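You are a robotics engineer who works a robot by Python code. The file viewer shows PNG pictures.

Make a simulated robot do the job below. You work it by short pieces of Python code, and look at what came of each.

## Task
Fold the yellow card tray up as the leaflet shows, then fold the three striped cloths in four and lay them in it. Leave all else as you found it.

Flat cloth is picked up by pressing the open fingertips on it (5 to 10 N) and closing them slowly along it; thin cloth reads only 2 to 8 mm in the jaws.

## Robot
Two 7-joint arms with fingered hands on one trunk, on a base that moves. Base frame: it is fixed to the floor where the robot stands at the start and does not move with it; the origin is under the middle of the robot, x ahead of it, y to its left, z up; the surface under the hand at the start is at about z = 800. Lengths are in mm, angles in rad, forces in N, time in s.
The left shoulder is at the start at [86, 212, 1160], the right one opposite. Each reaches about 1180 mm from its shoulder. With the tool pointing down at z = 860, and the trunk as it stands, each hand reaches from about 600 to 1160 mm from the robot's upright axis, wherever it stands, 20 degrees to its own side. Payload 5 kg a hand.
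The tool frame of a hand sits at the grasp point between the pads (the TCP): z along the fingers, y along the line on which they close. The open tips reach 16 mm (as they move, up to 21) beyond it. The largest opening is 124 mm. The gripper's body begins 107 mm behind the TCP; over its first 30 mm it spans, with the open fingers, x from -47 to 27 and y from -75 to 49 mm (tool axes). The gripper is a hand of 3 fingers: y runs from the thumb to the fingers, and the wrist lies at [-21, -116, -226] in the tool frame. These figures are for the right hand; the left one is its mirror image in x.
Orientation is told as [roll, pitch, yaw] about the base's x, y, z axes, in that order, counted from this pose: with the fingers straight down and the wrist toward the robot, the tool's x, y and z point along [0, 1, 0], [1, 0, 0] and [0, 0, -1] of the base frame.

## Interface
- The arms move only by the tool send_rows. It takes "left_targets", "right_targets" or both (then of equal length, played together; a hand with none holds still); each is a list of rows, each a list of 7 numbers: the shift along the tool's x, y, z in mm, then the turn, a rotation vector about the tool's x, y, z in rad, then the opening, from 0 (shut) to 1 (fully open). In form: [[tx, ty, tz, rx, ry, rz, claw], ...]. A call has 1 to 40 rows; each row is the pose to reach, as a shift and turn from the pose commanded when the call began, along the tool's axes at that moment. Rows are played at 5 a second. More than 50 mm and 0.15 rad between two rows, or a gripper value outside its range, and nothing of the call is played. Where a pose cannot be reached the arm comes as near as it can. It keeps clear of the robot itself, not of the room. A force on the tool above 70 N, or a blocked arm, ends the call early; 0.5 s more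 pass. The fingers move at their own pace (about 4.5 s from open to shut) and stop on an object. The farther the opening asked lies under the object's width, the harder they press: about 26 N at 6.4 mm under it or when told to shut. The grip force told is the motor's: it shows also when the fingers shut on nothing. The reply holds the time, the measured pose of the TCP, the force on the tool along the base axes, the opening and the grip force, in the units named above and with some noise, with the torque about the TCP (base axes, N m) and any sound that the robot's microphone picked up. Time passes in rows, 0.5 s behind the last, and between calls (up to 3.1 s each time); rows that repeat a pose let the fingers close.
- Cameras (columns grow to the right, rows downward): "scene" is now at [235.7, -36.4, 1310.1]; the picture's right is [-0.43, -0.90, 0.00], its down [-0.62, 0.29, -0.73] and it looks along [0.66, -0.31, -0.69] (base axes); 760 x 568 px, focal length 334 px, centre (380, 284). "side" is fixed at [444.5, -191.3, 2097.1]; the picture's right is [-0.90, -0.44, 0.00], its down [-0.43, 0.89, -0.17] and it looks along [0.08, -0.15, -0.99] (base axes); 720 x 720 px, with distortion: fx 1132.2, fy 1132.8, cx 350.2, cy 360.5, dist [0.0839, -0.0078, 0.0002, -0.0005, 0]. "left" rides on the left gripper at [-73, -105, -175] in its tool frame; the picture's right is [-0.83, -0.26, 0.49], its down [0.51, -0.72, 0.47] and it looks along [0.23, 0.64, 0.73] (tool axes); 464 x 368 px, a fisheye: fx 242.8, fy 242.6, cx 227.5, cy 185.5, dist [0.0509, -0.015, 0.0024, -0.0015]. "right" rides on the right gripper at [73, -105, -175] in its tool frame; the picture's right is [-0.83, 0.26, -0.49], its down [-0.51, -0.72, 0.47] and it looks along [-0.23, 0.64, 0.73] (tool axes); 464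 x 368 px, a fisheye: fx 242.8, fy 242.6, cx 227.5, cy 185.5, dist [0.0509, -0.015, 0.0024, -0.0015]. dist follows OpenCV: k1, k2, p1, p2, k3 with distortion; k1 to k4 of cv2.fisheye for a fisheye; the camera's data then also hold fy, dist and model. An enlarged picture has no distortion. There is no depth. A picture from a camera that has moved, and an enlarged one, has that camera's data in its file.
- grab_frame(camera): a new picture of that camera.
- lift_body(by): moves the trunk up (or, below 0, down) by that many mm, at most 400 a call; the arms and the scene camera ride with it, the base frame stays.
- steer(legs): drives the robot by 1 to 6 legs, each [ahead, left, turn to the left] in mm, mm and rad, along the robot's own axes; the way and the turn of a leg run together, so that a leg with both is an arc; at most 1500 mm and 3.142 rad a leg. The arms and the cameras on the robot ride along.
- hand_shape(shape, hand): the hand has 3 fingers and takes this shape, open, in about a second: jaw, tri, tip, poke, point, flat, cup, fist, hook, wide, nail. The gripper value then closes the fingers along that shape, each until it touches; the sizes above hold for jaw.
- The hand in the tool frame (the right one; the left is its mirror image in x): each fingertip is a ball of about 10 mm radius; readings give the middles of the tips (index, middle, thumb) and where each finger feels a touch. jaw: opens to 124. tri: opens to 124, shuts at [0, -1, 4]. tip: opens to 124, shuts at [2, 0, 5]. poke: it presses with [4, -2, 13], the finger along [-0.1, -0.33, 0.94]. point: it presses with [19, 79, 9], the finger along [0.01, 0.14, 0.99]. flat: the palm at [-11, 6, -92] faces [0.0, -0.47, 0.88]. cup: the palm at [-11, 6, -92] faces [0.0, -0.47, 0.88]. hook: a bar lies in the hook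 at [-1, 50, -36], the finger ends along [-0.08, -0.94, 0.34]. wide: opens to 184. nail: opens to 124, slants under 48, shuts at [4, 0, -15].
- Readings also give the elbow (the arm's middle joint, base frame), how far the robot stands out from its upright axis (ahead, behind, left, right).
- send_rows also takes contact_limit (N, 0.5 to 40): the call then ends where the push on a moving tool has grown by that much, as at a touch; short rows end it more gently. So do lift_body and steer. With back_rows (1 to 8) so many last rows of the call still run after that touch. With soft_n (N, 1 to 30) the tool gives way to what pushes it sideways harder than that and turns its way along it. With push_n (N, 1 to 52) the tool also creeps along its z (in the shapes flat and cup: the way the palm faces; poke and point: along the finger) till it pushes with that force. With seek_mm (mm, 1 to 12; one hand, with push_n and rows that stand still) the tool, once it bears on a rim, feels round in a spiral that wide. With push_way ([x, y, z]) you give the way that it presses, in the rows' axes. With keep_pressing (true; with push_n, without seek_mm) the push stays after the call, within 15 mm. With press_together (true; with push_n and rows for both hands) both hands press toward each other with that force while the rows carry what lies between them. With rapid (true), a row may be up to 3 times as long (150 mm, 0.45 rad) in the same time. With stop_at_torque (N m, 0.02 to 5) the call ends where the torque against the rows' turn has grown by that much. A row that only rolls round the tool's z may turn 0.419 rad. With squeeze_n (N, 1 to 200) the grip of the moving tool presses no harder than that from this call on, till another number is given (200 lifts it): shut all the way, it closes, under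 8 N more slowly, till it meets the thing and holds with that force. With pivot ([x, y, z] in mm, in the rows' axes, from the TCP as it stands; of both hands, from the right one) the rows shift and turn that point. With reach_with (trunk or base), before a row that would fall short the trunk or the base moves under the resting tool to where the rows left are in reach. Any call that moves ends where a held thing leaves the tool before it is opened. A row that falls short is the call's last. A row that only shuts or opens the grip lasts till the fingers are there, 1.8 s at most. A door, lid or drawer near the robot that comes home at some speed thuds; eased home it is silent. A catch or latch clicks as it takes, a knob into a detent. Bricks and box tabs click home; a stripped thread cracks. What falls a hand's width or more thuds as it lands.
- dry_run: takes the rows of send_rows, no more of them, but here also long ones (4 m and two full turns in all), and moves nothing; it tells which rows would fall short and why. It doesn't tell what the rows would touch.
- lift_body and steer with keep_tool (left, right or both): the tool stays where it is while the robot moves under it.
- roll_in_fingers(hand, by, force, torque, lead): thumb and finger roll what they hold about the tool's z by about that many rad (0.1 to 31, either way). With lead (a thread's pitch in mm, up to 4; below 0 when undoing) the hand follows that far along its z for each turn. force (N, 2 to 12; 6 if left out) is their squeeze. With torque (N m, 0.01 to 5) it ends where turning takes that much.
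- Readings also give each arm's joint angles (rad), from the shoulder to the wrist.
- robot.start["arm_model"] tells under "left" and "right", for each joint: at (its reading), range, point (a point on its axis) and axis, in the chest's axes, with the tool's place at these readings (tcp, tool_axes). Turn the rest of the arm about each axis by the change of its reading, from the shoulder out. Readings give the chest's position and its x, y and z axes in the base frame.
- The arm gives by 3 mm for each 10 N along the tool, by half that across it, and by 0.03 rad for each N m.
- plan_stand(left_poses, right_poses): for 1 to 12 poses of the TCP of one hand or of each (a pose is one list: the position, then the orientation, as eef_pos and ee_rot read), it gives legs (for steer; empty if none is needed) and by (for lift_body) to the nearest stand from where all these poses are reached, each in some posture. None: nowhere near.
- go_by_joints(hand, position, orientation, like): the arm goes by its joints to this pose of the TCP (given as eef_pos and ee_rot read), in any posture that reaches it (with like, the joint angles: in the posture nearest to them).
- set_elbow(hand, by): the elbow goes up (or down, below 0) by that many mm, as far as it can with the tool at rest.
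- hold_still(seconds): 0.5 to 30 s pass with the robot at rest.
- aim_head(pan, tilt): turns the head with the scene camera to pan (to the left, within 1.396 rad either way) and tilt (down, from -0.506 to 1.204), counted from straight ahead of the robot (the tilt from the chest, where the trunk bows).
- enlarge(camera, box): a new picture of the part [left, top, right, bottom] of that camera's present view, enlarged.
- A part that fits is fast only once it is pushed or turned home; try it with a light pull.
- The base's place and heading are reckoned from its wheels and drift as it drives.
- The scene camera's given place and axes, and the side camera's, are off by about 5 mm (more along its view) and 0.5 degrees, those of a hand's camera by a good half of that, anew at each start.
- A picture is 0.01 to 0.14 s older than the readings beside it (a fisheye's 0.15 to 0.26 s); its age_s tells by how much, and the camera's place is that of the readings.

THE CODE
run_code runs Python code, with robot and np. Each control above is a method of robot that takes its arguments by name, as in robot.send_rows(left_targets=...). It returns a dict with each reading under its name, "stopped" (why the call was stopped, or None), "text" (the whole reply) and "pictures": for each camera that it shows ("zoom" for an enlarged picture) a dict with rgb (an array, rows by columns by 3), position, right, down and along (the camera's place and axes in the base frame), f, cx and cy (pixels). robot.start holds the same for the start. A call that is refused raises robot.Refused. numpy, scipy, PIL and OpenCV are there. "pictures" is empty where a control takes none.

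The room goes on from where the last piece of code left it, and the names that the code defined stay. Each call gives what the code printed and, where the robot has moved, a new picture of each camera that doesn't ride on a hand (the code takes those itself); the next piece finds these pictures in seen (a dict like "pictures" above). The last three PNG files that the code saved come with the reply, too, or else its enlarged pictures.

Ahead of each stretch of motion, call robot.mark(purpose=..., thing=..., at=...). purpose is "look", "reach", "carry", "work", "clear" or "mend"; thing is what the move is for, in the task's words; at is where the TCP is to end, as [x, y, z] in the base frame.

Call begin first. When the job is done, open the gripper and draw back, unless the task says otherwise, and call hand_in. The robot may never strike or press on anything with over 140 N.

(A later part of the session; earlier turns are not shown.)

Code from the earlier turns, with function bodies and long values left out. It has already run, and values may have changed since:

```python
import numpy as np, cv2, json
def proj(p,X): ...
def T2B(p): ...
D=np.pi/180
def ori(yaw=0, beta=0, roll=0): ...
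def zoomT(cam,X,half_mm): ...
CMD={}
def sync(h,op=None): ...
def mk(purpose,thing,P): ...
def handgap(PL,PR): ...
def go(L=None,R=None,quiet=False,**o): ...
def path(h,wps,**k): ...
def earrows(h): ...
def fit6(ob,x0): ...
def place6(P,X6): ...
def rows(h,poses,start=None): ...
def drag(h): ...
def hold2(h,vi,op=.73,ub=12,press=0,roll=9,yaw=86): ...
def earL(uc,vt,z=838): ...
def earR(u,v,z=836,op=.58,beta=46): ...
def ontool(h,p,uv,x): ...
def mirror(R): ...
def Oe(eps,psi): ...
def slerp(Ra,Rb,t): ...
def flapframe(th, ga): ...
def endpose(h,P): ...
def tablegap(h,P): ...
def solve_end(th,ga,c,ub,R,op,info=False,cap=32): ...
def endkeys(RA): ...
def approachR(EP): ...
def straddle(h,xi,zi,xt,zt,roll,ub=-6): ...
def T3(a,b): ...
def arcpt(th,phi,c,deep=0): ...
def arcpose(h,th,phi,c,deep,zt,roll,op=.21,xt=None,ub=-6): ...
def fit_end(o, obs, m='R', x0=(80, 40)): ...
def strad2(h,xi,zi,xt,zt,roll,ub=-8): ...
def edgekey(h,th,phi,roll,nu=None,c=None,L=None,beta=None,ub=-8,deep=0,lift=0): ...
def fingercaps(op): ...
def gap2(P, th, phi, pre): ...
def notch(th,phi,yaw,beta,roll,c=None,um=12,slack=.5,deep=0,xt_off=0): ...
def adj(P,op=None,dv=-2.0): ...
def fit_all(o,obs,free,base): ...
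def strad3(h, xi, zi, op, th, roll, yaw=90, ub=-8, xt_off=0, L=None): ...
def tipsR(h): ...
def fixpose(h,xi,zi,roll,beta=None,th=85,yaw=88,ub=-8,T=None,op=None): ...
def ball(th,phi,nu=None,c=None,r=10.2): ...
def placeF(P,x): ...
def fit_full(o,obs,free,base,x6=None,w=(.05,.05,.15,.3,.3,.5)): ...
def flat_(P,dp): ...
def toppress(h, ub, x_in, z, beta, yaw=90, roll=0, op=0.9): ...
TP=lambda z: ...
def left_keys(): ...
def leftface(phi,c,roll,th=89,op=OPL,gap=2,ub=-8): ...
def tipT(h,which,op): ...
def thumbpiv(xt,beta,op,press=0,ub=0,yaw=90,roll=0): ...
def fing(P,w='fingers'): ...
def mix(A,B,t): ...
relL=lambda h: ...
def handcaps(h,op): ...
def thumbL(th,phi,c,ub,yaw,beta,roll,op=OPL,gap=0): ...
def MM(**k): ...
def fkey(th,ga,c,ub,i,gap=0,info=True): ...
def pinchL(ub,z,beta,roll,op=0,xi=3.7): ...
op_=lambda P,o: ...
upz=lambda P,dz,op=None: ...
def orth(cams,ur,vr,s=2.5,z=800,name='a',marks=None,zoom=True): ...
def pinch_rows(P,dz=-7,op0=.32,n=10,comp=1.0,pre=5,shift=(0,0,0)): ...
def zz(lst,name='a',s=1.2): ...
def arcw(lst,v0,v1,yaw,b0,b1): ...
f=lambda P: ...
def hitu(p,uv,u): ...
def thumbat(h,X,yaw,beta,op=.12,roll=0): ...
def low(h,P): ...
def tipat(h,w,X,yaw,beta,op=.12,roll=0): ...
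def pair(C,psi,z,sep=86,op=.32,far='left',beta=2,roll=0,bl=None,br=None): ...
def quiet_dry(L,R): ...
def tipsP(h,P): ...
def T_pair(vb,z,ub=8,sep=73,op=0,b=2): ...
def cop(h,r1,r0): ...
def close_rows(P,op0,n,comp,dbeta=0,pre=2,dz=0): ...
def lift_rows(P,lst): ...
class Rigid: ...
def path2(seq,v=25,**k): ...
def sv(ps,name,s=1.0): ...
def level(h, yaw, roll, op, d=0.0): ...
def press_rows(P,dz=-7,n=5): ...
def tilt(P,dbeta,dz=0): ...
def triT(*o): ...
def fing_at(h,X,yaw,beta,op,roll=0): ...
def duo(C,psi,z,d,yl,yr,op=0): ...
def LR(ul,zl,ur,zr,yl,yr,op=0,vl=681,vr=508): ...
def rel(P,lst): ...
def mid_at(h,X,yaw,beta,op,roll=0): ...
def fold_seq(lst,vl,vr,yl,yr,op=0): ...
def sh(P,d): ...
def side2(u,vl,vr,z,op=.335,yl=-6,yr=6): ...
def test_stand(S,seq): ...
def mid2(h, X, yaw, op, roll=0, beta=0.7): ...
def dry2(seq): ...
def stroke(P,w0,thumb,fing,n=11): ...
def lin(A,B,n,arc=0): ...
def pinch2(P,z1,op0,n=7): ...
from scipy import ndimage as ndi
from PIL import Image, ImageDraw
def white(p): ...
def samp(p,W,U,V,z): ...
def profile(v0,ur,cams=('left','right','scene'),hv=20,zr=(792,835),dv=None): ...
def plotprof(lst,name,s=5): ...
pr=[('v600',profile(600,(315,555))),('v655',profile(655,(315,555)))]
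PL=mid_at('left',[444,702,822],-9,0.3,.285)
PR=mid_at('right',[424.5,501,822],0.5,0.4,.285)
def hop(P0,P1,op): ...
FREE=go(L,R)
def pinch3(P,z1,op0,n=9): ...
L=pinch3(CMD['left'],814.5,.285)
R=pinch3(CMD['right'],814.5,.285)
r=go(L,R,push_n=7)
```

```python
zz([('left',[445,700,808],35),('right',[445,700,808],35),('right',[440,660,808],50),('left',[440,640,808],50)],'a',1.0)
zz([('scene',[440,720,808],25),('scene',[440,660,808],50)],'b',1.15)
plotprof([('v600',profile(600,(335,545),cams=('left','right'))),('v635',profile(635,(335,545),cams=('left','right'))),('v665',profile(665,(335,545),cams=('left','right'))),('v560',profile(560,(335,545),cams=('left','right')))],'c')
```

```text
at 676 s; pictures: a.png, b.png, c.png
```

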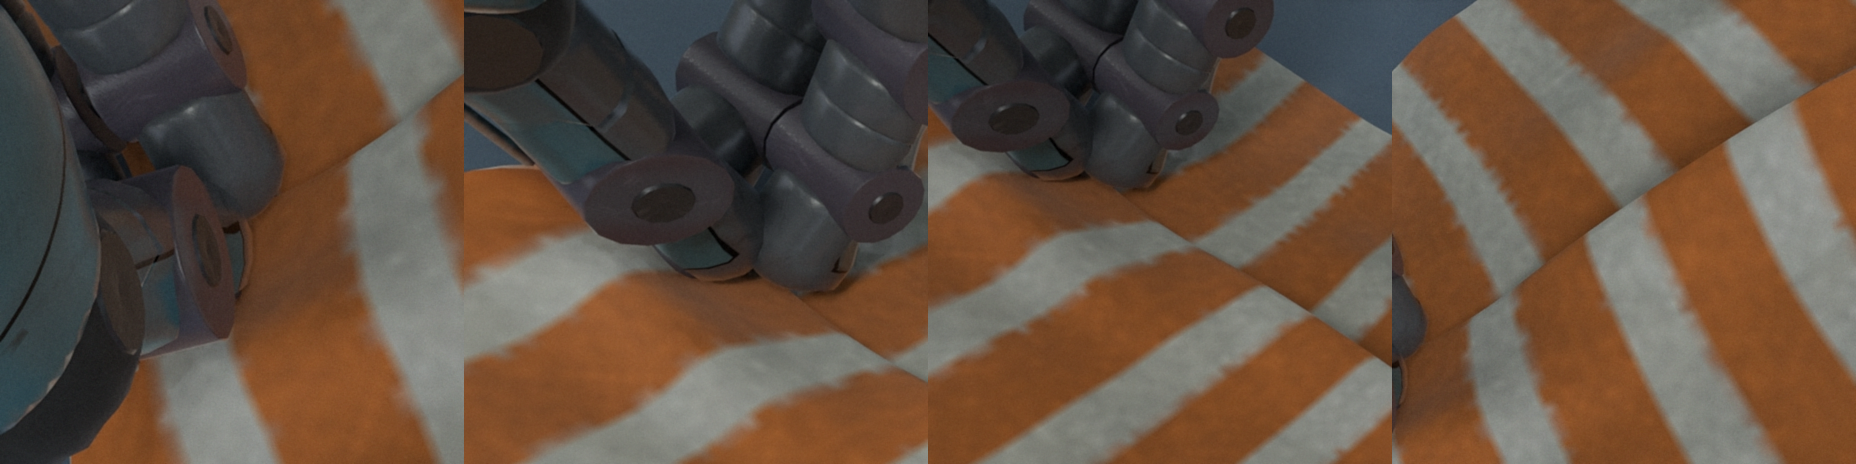

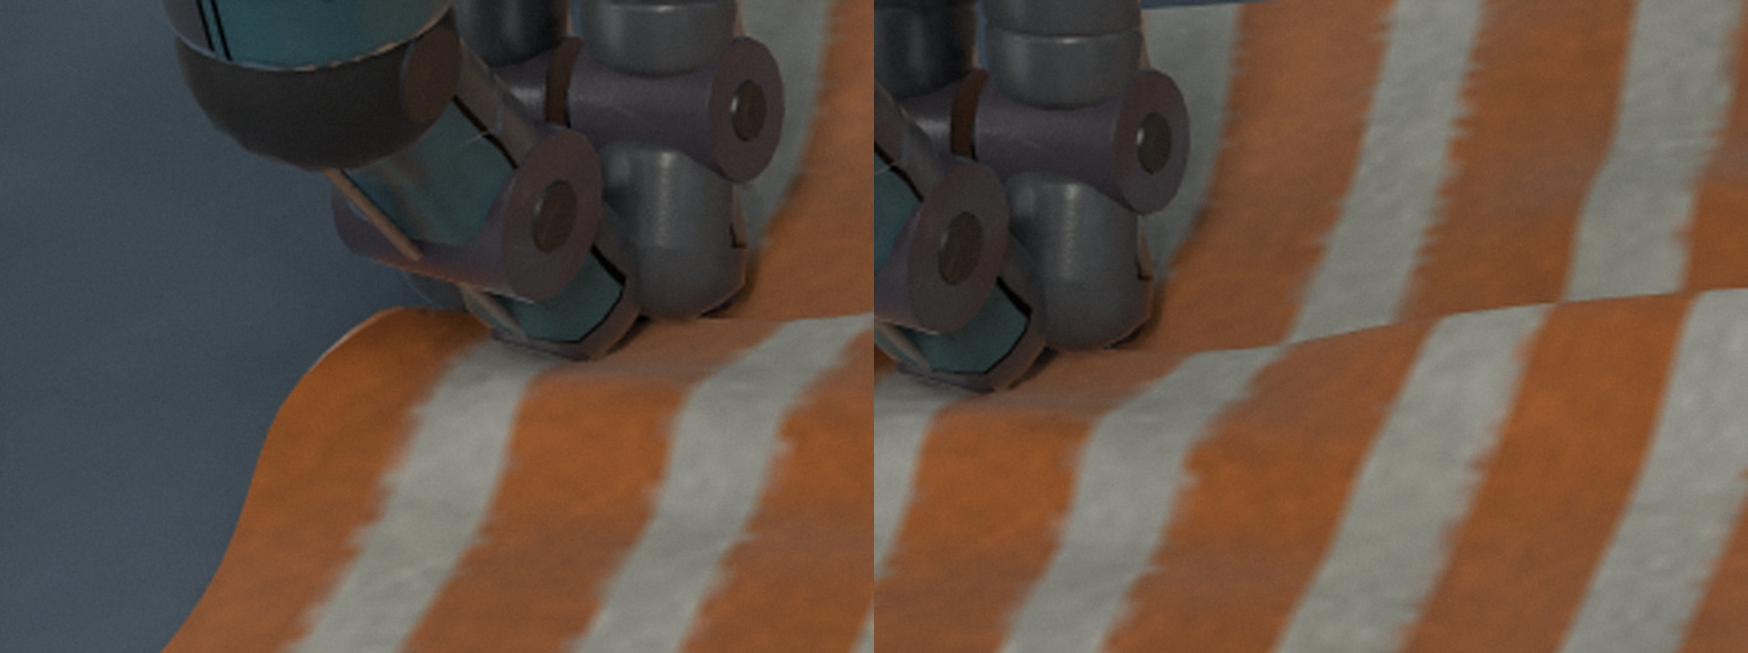

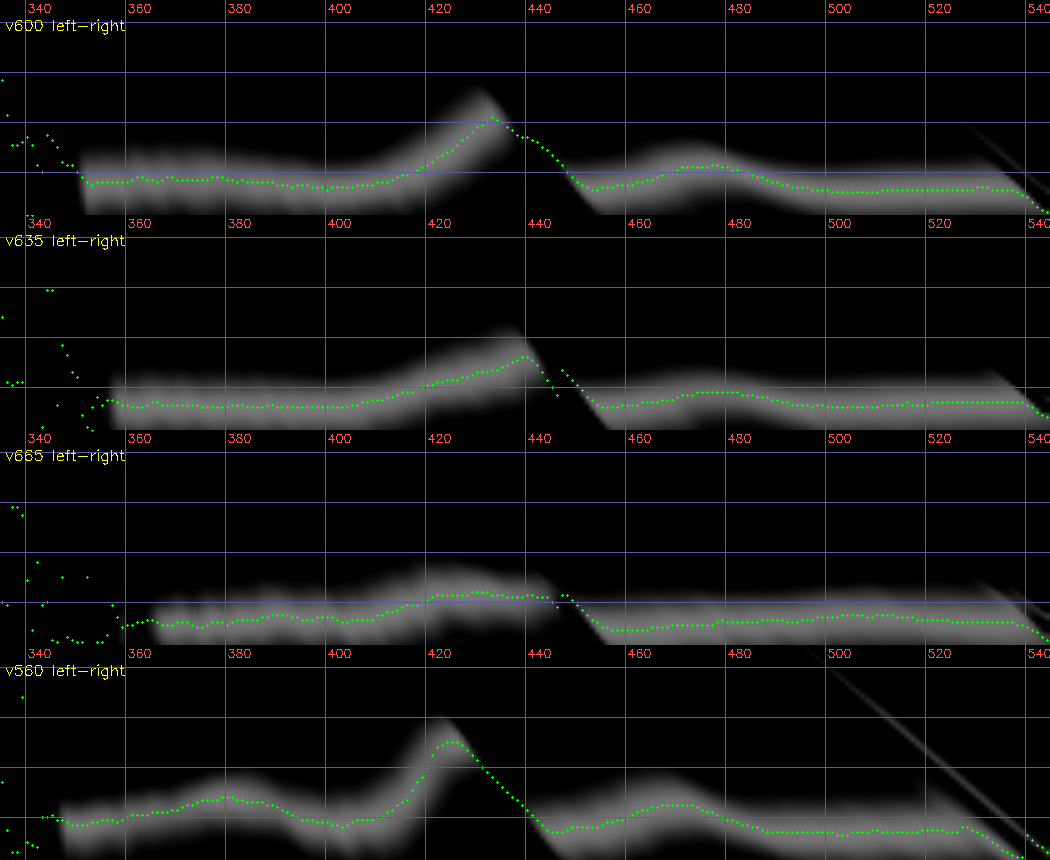

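```python
P1=mid_at('left',[431,706,823],-10,0.45,.37)
a=(CMD['left'][0]+[0,0,8],P1[1],0); b=(CMD['left'][0]+[0,0,16],P1[1],.05)
L=[a,b]+lin(b,P1,5)
print(tipsP('left',P1),handgap(P1,CMD['right']))
mk('mend','orange striped cloth',L)
r=go(L,None)
if not r['stopped']:
    sync('left',.37)
    A=(np.array([*CMD['left'][0][:2],814.5]),P1[1],.37)
    S_=stroke(A,.37*124,45,38,12); S_=[(p+[0,-7*(i+1)/12,0],R_,o) for i,(p,R_,o) in enumerate(S_)]
    L=lin(CMD['left'],A,2)+[A]+S_+[S_[-1],upz(S_[-1],14),upz(S_[-1],30)]
    oL=L[-1][2]; print(oL,tipsP('left',S_[-1]),handgap(L[-1],CMD['right']))
    mk('mend','orange striped cloth',L)
    r=go(L,None,push_n=8.5); sync('left',oL)
orth(['scene','left','right'],(270,600),(455,755),s=2.0,z=801,name='a')
zz([('scene',[432,600,815],160),('left',[440,640,810],120),('right',[440,640,810],120)],'b',1.0)
```

```text
[array([462. , 691.7, 822.7]), array([466.6, 715.5, 822.7]), array([398.4, 711.7, 823.3])] (np.float64(25.1), 'cam', 'cam')
t 679.0 stopped None
  left T [431.22 706.14 822.1 ] rpy [-0.11  0.   -9.81] F [-0.03  0.32 -0.1 ] w 43.5 g 0.1 elb [ -58.  960. 1130.]
  right T [424.97 501.86 813.4 ] rpy [ 0.   -0.69  0.84] F [-0.96 -1.06  7.5 ] w 7.5 g 26.3 elb [  65.  117. 1116.]
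   > left joints allow a turn about the tool's z of: [1.745, -2.618]
1.0393548387096774 [array([498.7, 678.4, 811.5]), array([503.9, 702.1, 811.5]), array([354.4, 712.7, 811.5])] (np.float64(23.9), 'cam', 'cam')
t 685.3 stopped None
  left T [428.86 699.7  832.8 ] rpy [  0.11  -0.4  -10.27] F [-0.17  0.14 -0.5 ] w 127.0 g 0.0 elb [ -60.  961. 1130.]
  right T [424.8  502.01 813.4 ] rpy [ 0.   -0.69  0.96] F [-1.63 -1.02  8.1 ] w 7.5 g 26.6 elb [  65.  117. 1116.]
   > left joints allow a turn about the tool's z of: [1.745, -2.618]
at 685 s; pictures: scene, side, a.png, b.png
```

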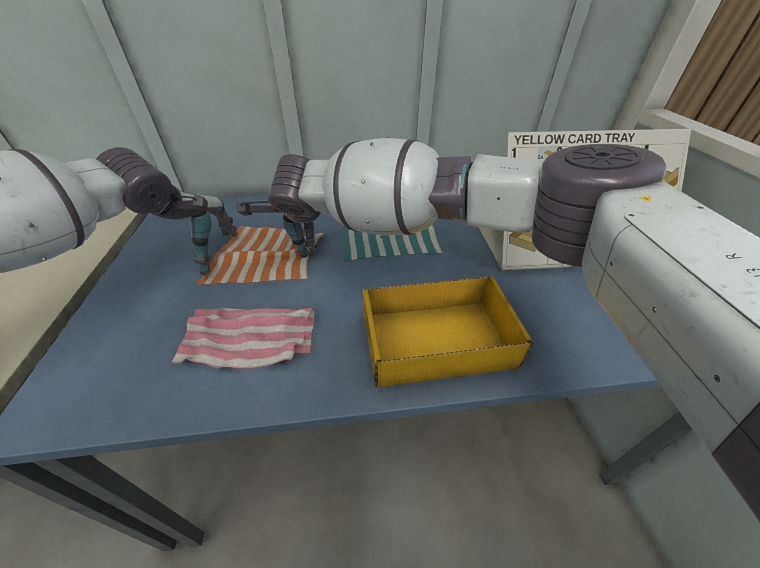

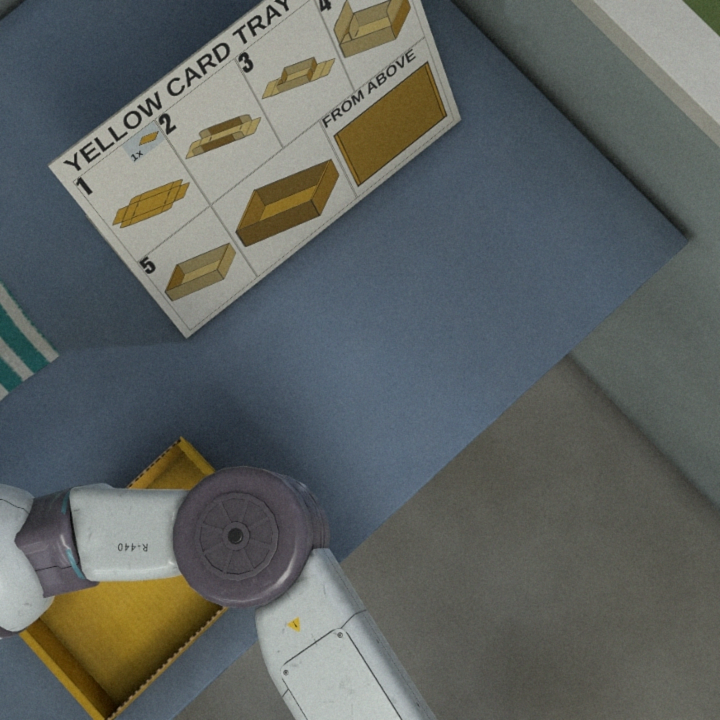

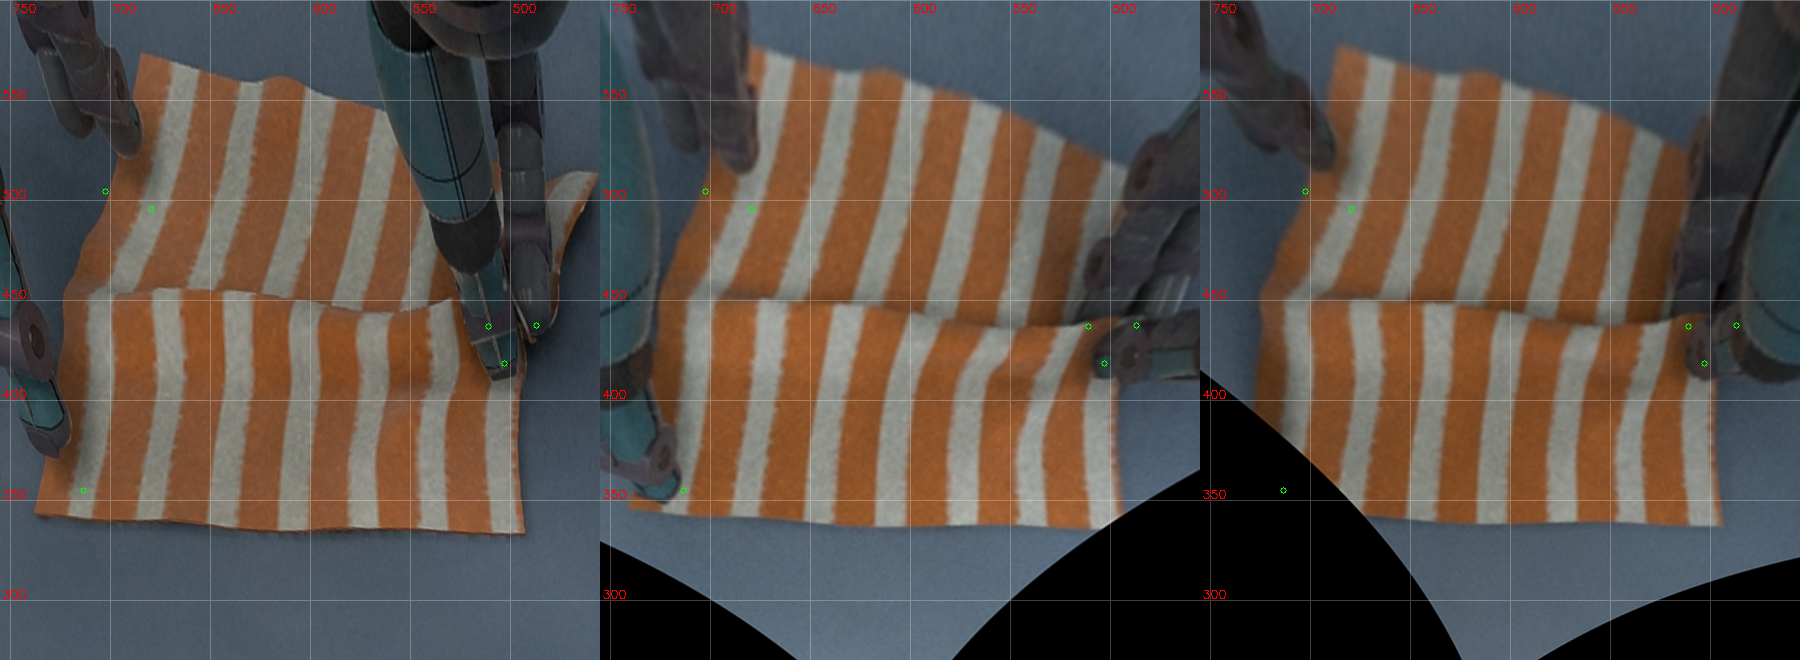

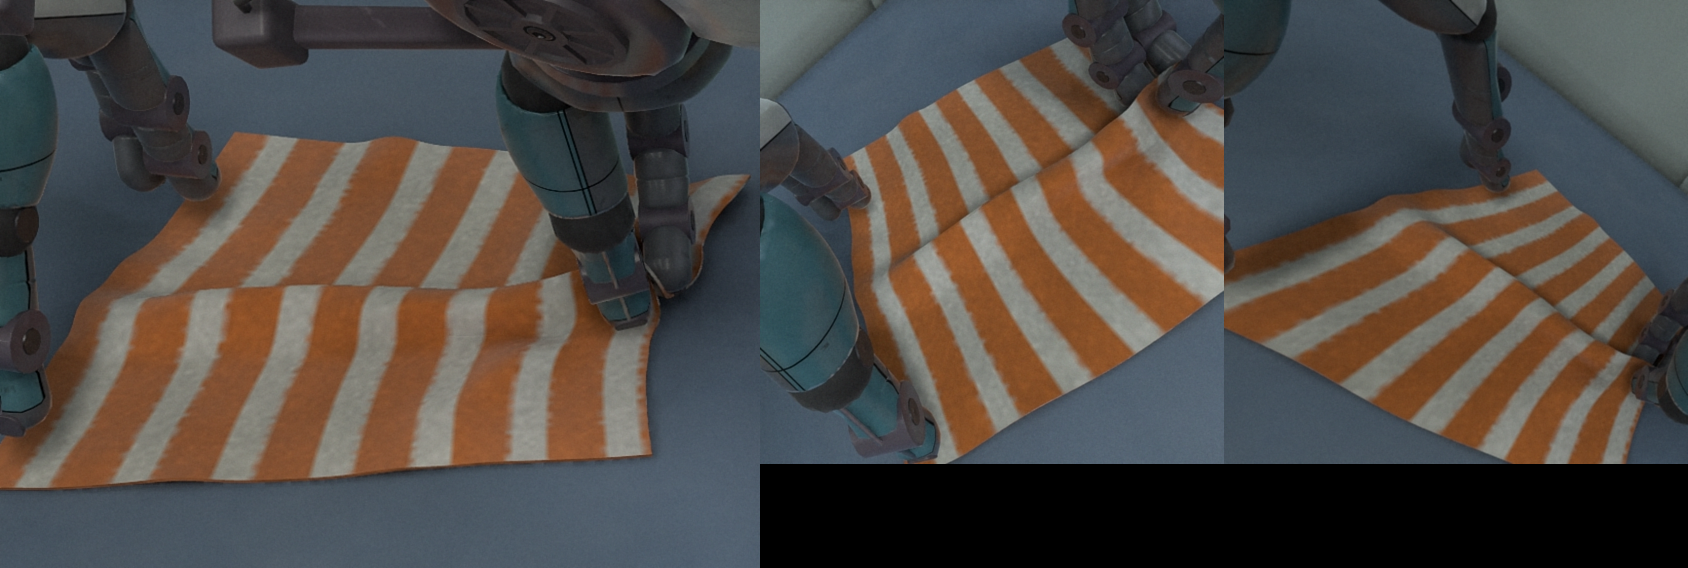

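```python
plotprof([('v%d'%v,profile(v,(335,580),cams=('left','right'),hv=14)) for v in (705,690,670,640,600)],'a')
orth(['left','right'],(330,590),(640,750),s=3.2,z=800,name='b')
```

```text
at 685 s; pictures: a.png, b.png
```

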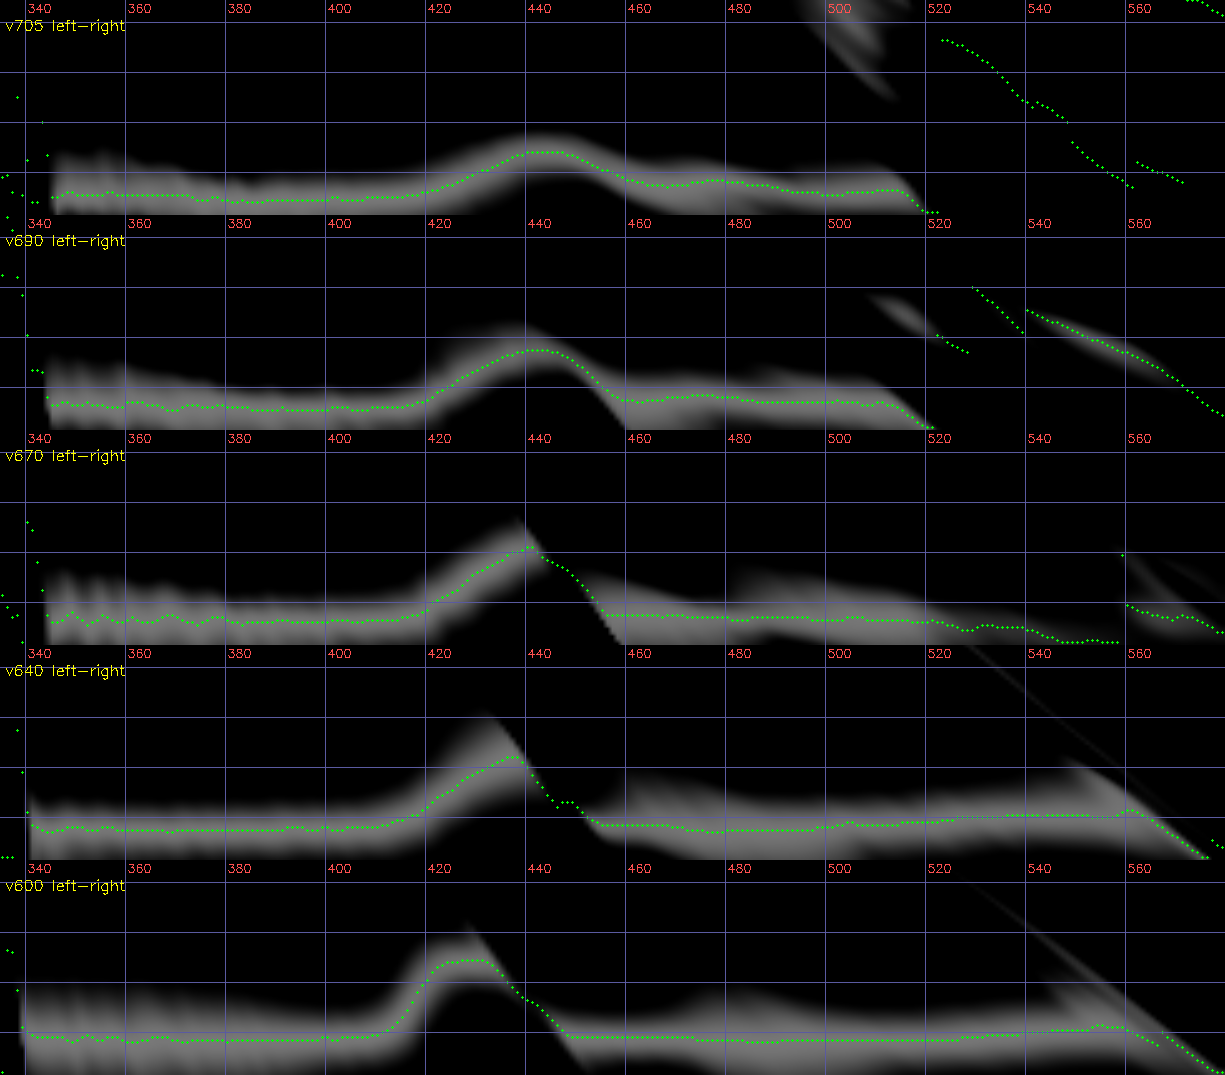

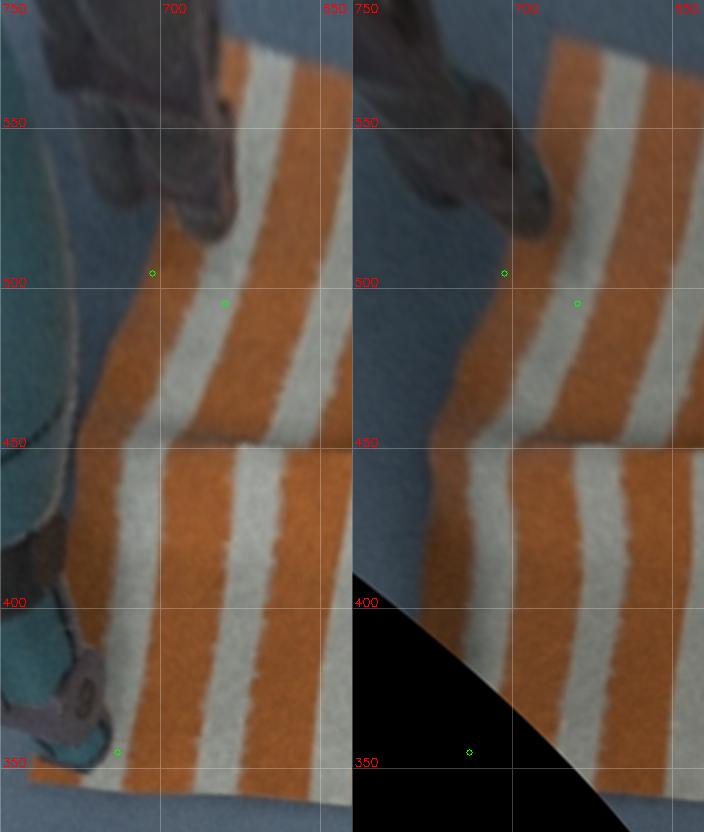

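```python
P1=mid_at('left',[457,695.5,825],-18,0.3,.365)
print(tipsP('left',P1),handgap(P1,CMD['right']))
L=lin(CMD['left'],P1,11,2)+[P1]
print(min(handgap(a,CMD['right'])[0] for a in L))
mk('reach','orange striped cloth',L)
r=go(L,None); print(r['left_fingertips'])
if not r['stopped']:
    sync('left',.365)
    L=pinch3(CMD['left'],814.5,.365,10); L=[lin(CMD['left'],L[0],2)[0]]+L
    mk('work','orange striped cloth',L)
    r=go(L,None,push_n=7); CMD['left']=op_(CMD['left'],0); print(r['left_fingertips'])
orth(['scene','left','right'],(270,600),(455,755),s=2.0,z=801,name='a')
zz([('scene',[432,600,815],160),('scene',[450,705,810],40),('right',[450,690,810],50)],'b',0.9)
```

```text
[array([485.4, 677.1, 824.6]), array([493.2, 700. , 824.6]), array([425.8, 705.6, 825.4])] (np.float64(35.3), 'cam', 'cam')
21.9
t 688.2 stopped None
  left T [456.81 695.11 829.5 ] rpy [  0.11  -0.29 -17.78] F [-0.25  0.33 -0.4 ] w 47.0 g 10.9 elb [ -42.  940. 1121.]
  right T [424.8  502.01 813.4 ] rpy [ 0.   -0.69  0.96] F [-1.69 -0.62  7.9 ] w 7.5 g 26.1 elb [  65.  117. 1116.]
   > left joints allow a turn about the tool's z of: [1.396, -2.443]
[[-9.2, 32.3, 5.2], [16.0, 32.8, 4.9], [-0.2, -32.0, 2.8]]
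t 694.1 stopped None
  left T [457.33 694.67 813.4 ] rpy [ -0.    -0.63 -17.78] F [-0.54 -0.01  8.2 ] w 8.1 g 25.7 elb [ -42.  939. 1110.]
  right T [424.48 501.98 813.5 ] rpy [ 0.11 -0.69  0.96] F [-0.13  0.05  6.3 ] w 7.5 g 26.1 elb [  65.  117. 1116.]
   > left_mean force: [-0.09, -0.13, 7.29]
   > right_mean force: [-0.64, 0.01, 6.74]
   > left joints allow a turn about the tool's z of: [1.396, -2.269]
[[-9.2, 11.9, 3.9], [15.8, 9.9, 2.3], [-1.1, -6.6, 1.2]]
at 694 s; pictures: scene, side, a.png, b.png
```

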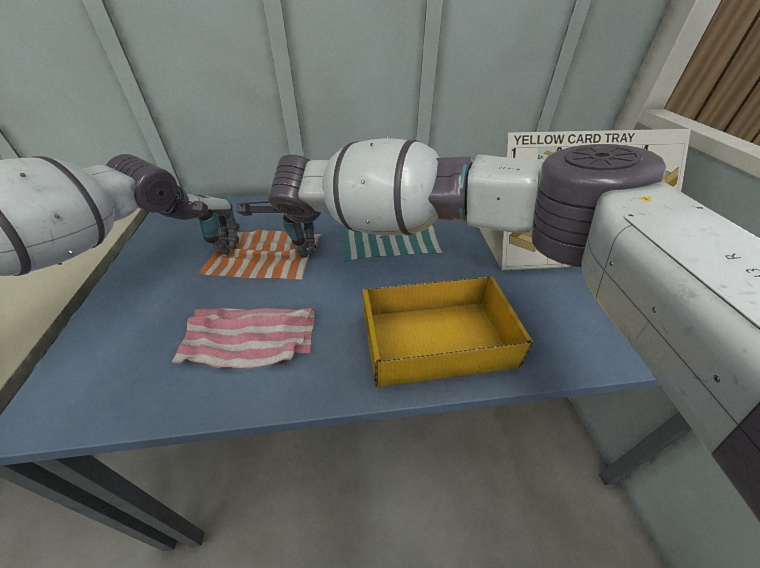

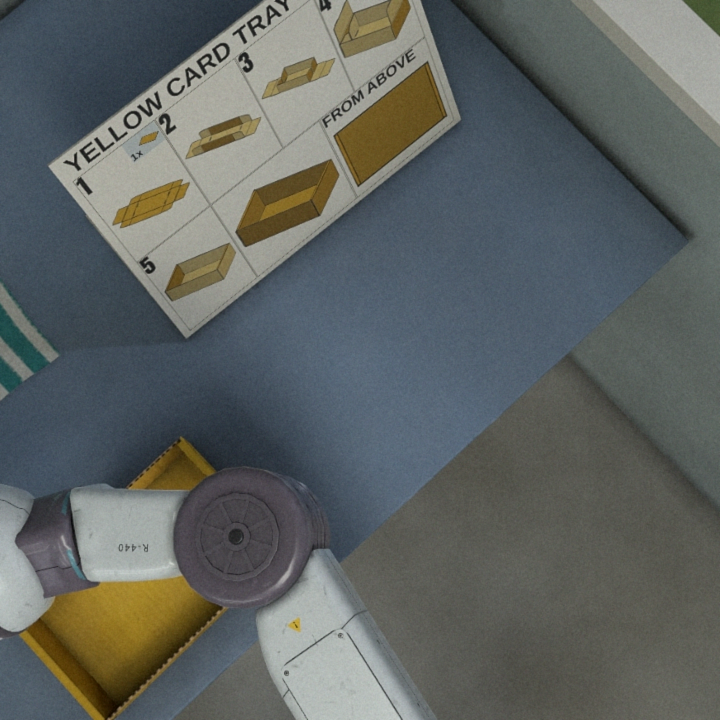

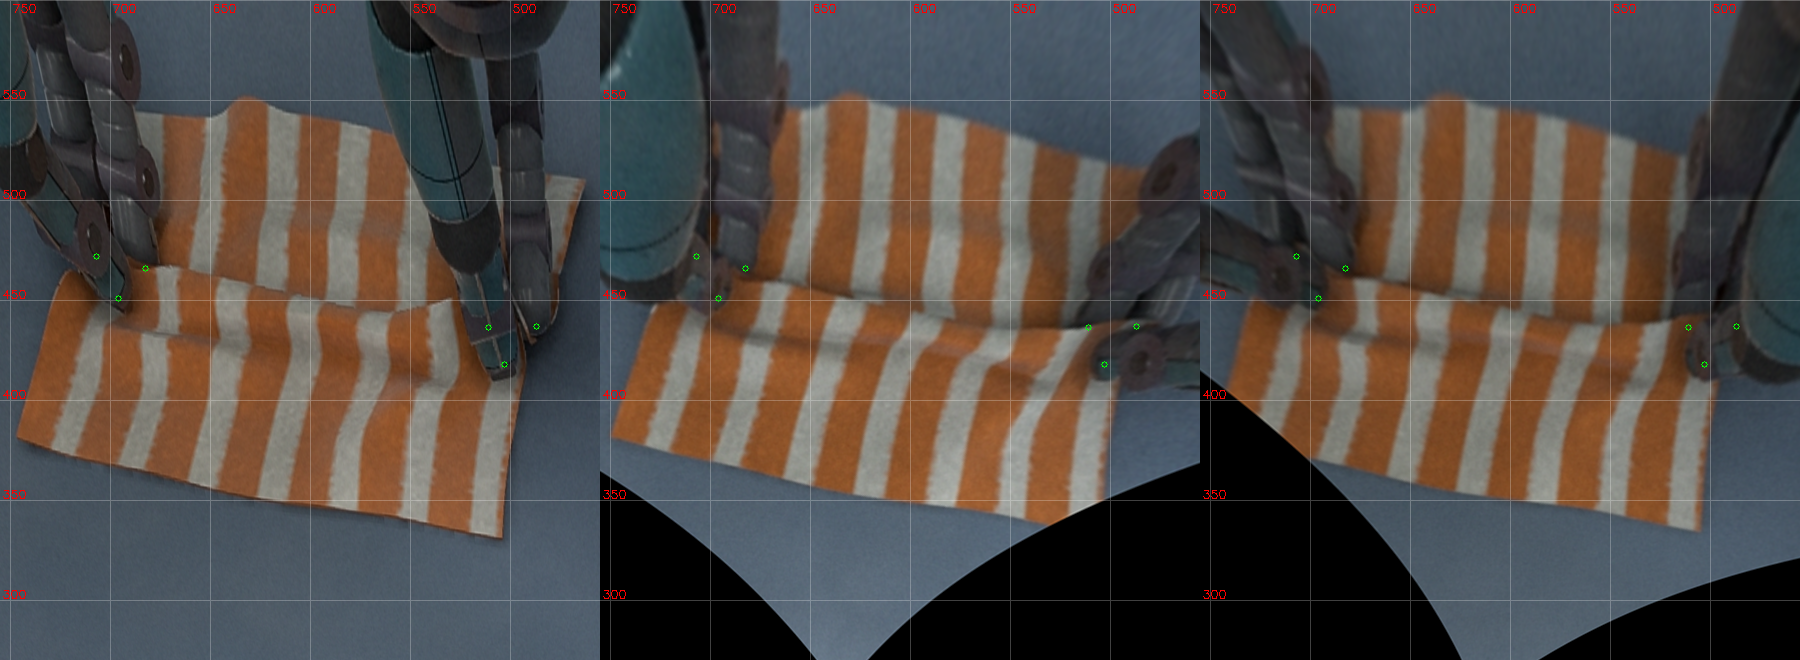

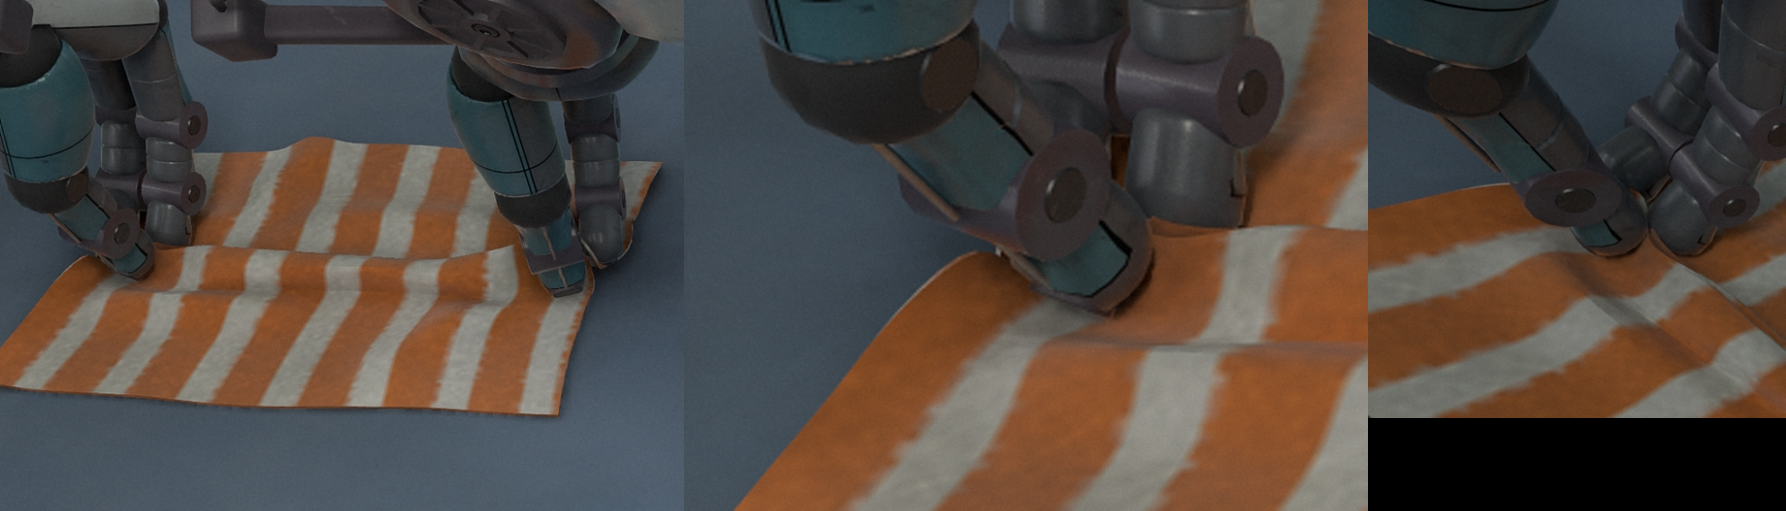

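```python
L=[upz(CMD['left'],z) for z in (6,13,22,32,42)]; R=[upz(CMD['right'],z) for z in (6,13,22,32,42)]
mk('work','orange striped cloth',L)
r=go(L,R); sync('left',0); sync('right',0); print(r['left_fingertips'],r['right_fingertips'])
zz([('scene',[432,600,825],160),('left',[440,620,830],120),('right',[440,600,830],120)],'a',1.0)
zz([('scene',[450,705,845],45),('scene',[425,495,845],45)],'b',1.0)
```

```text
t 696.3 stopped None
  left T [457.6  694.79 849.6 ] rpy [  0.11  -0.17 -17.78] F [-0.16  0.37 -0.3 ] w 2.3 g 26.5 elb [ -43.  943. 1124.]
  right T [425.09 502.35 850.5 ] rpy [-0.11 -0.29  0.96] F [-0.91 -0.17 -0.8 ] w 7.2 g 26.2 elb [  65.  114. 1137.]
   > left joints allow a turn about the tool's z of: [1.396, -2.269]
   > right joints allow a turn about the tool's z of: [1.571, -1.92]
[[-10.2, 12.4, 3.6], [15.7, 6.0, 2.4], [-2.7, -6.1, 1.6]] [[8.7, 11.9, 4.7], [-15.3, 12.2, 2.9], [1.1, -6.8, 1.9]]
at 697 s; pictures: scene, side, a.png, b.png
```

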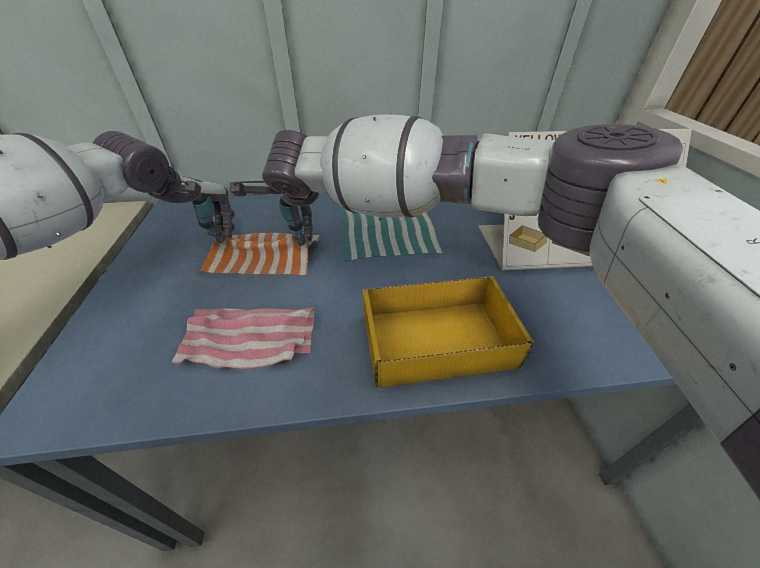

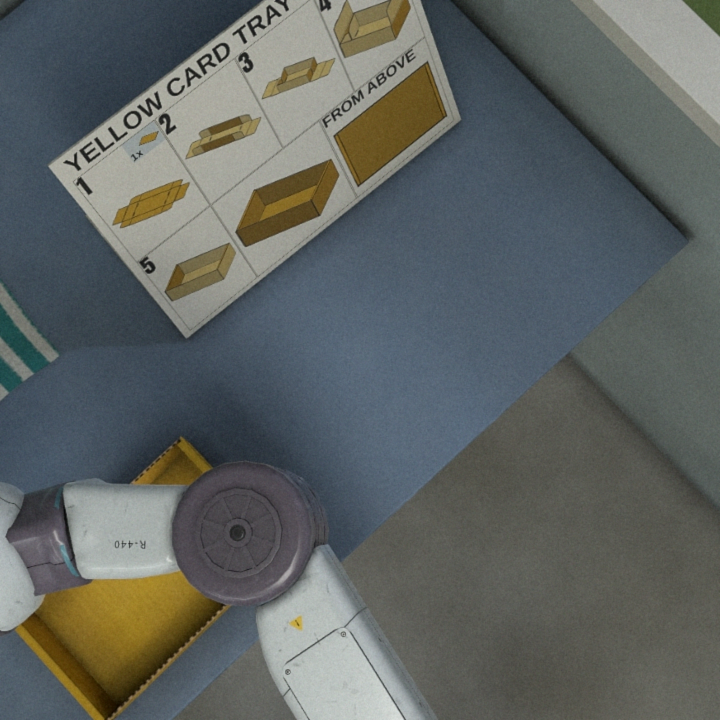

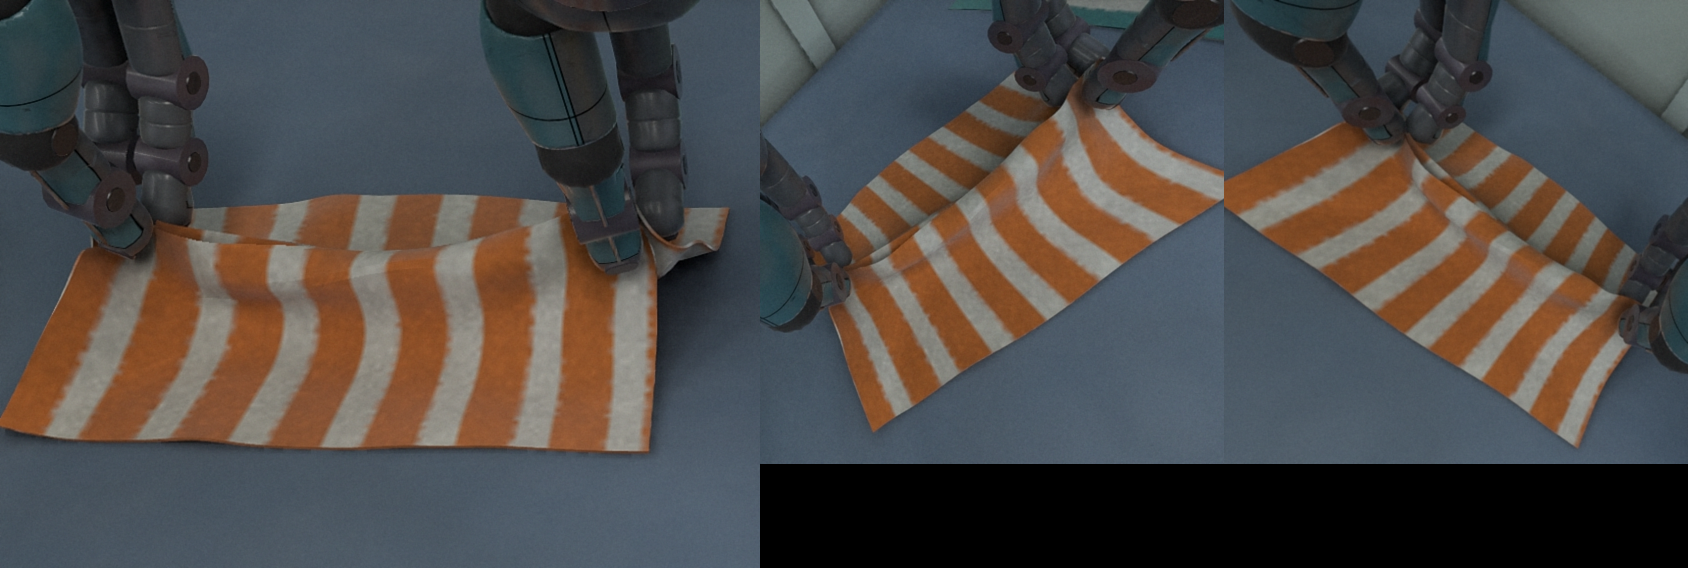

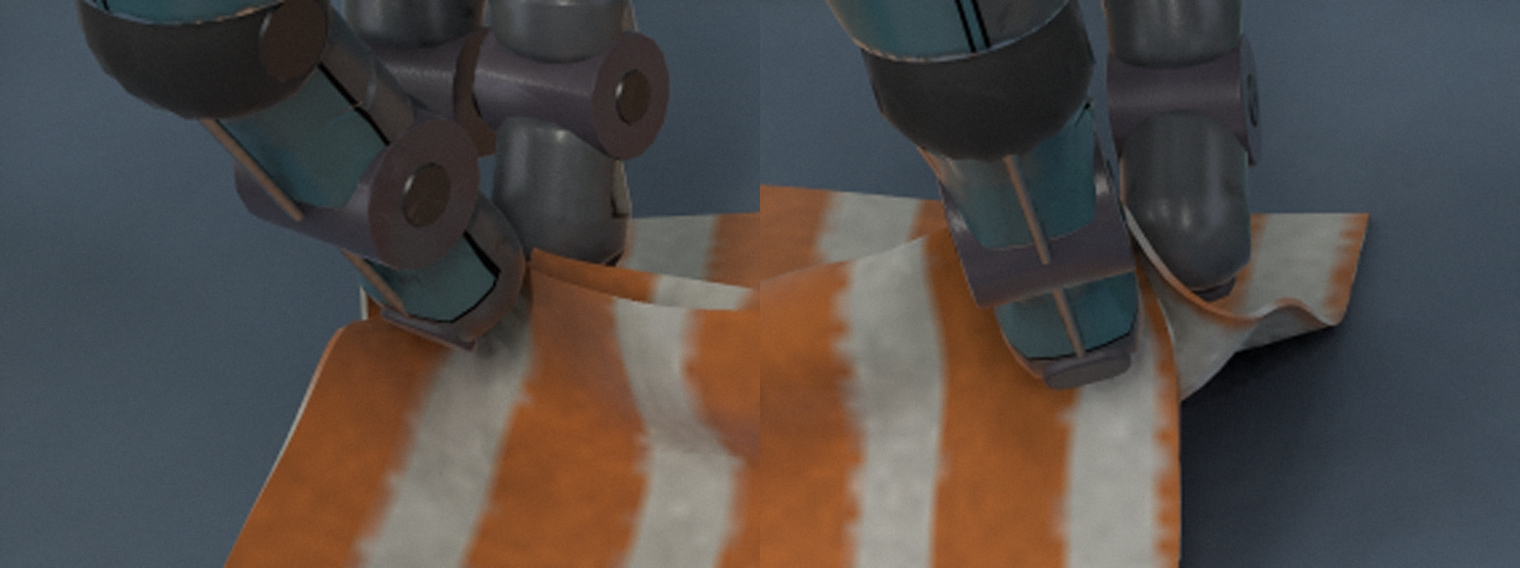

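```python
pl,pr=CMD['left'][0],CMD['right'][0]; d0=np.linalg.norm((pl-pr)[:2]); psi0=-np.degrees(np.arctan2(pl[0]-pr[0],pl[1]-pr[1])); print(d0,psi0)
def side_by(C,z,psi,d,yl,yr,beta=.3,op=0):
    n=np.array([-np.sin(psi*D),np.cos(psi*D),0]); C=np.array([C[0],C[1],z],float)
    return (C+n*d/2,ori(yl+psi,beta,0),op),(C-n*d/2,ori(yr+psi,beta,0),op)
YL,YR=-17.8-psi0,0.96-psi0; print(YL,YR)
seq=[side_by((443,598),885,-7,d0+2,YL,YR),side_by((450,598),935,0,d0+4,YL,YR)]
L,R=path2(seq,v=16)
print(len(L),[handgap(a,b)[0] for a,b in zip(L,R)])
mk('work','orange striped cloth',L)
r=go(L,R)
zz([('scene',[450,600,870],160),('left',[450,620,870],130),('right',[450,580,870],130)],'a',1.0)
zz([('scene',[450,705,875],85),('scene',[450,495,875],85)],'b',1.0)
```

```text
195.1714374594806 -9.590234404383926
-8.209765595616075 10.550234404383925
8 [np.float64(32.0), np.float64(33.1), np.float64(34.2), np.float64(34.9), np.float64(35.4), np.float64(35.8), np.float64(36.0), np.float64(36.2)]
t 698.9 stopped None
  left T [448.64 698.47 935.2 ] rpy [-0.11 -0.17 -8.27] F [-0.45  0.03 -0.5 ] w 1.7 g 26.0 elb [ -50.  952. 1168.]
  right T [450.16 497.62 934.3 ] rpy [-0.29 -0.29 10.01] F [-0.98  0.01 -1.  ] w 7.2 g 26.2 elb [  65.  110. 1173.]
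   > left joints allow a turn about the tool's z of: [1.571, -2.443]
   > right joints allow a turn about the tool's z of: [1.571, -1.571]
at 700 s; pictures: scene, side, a.png, b.png
```

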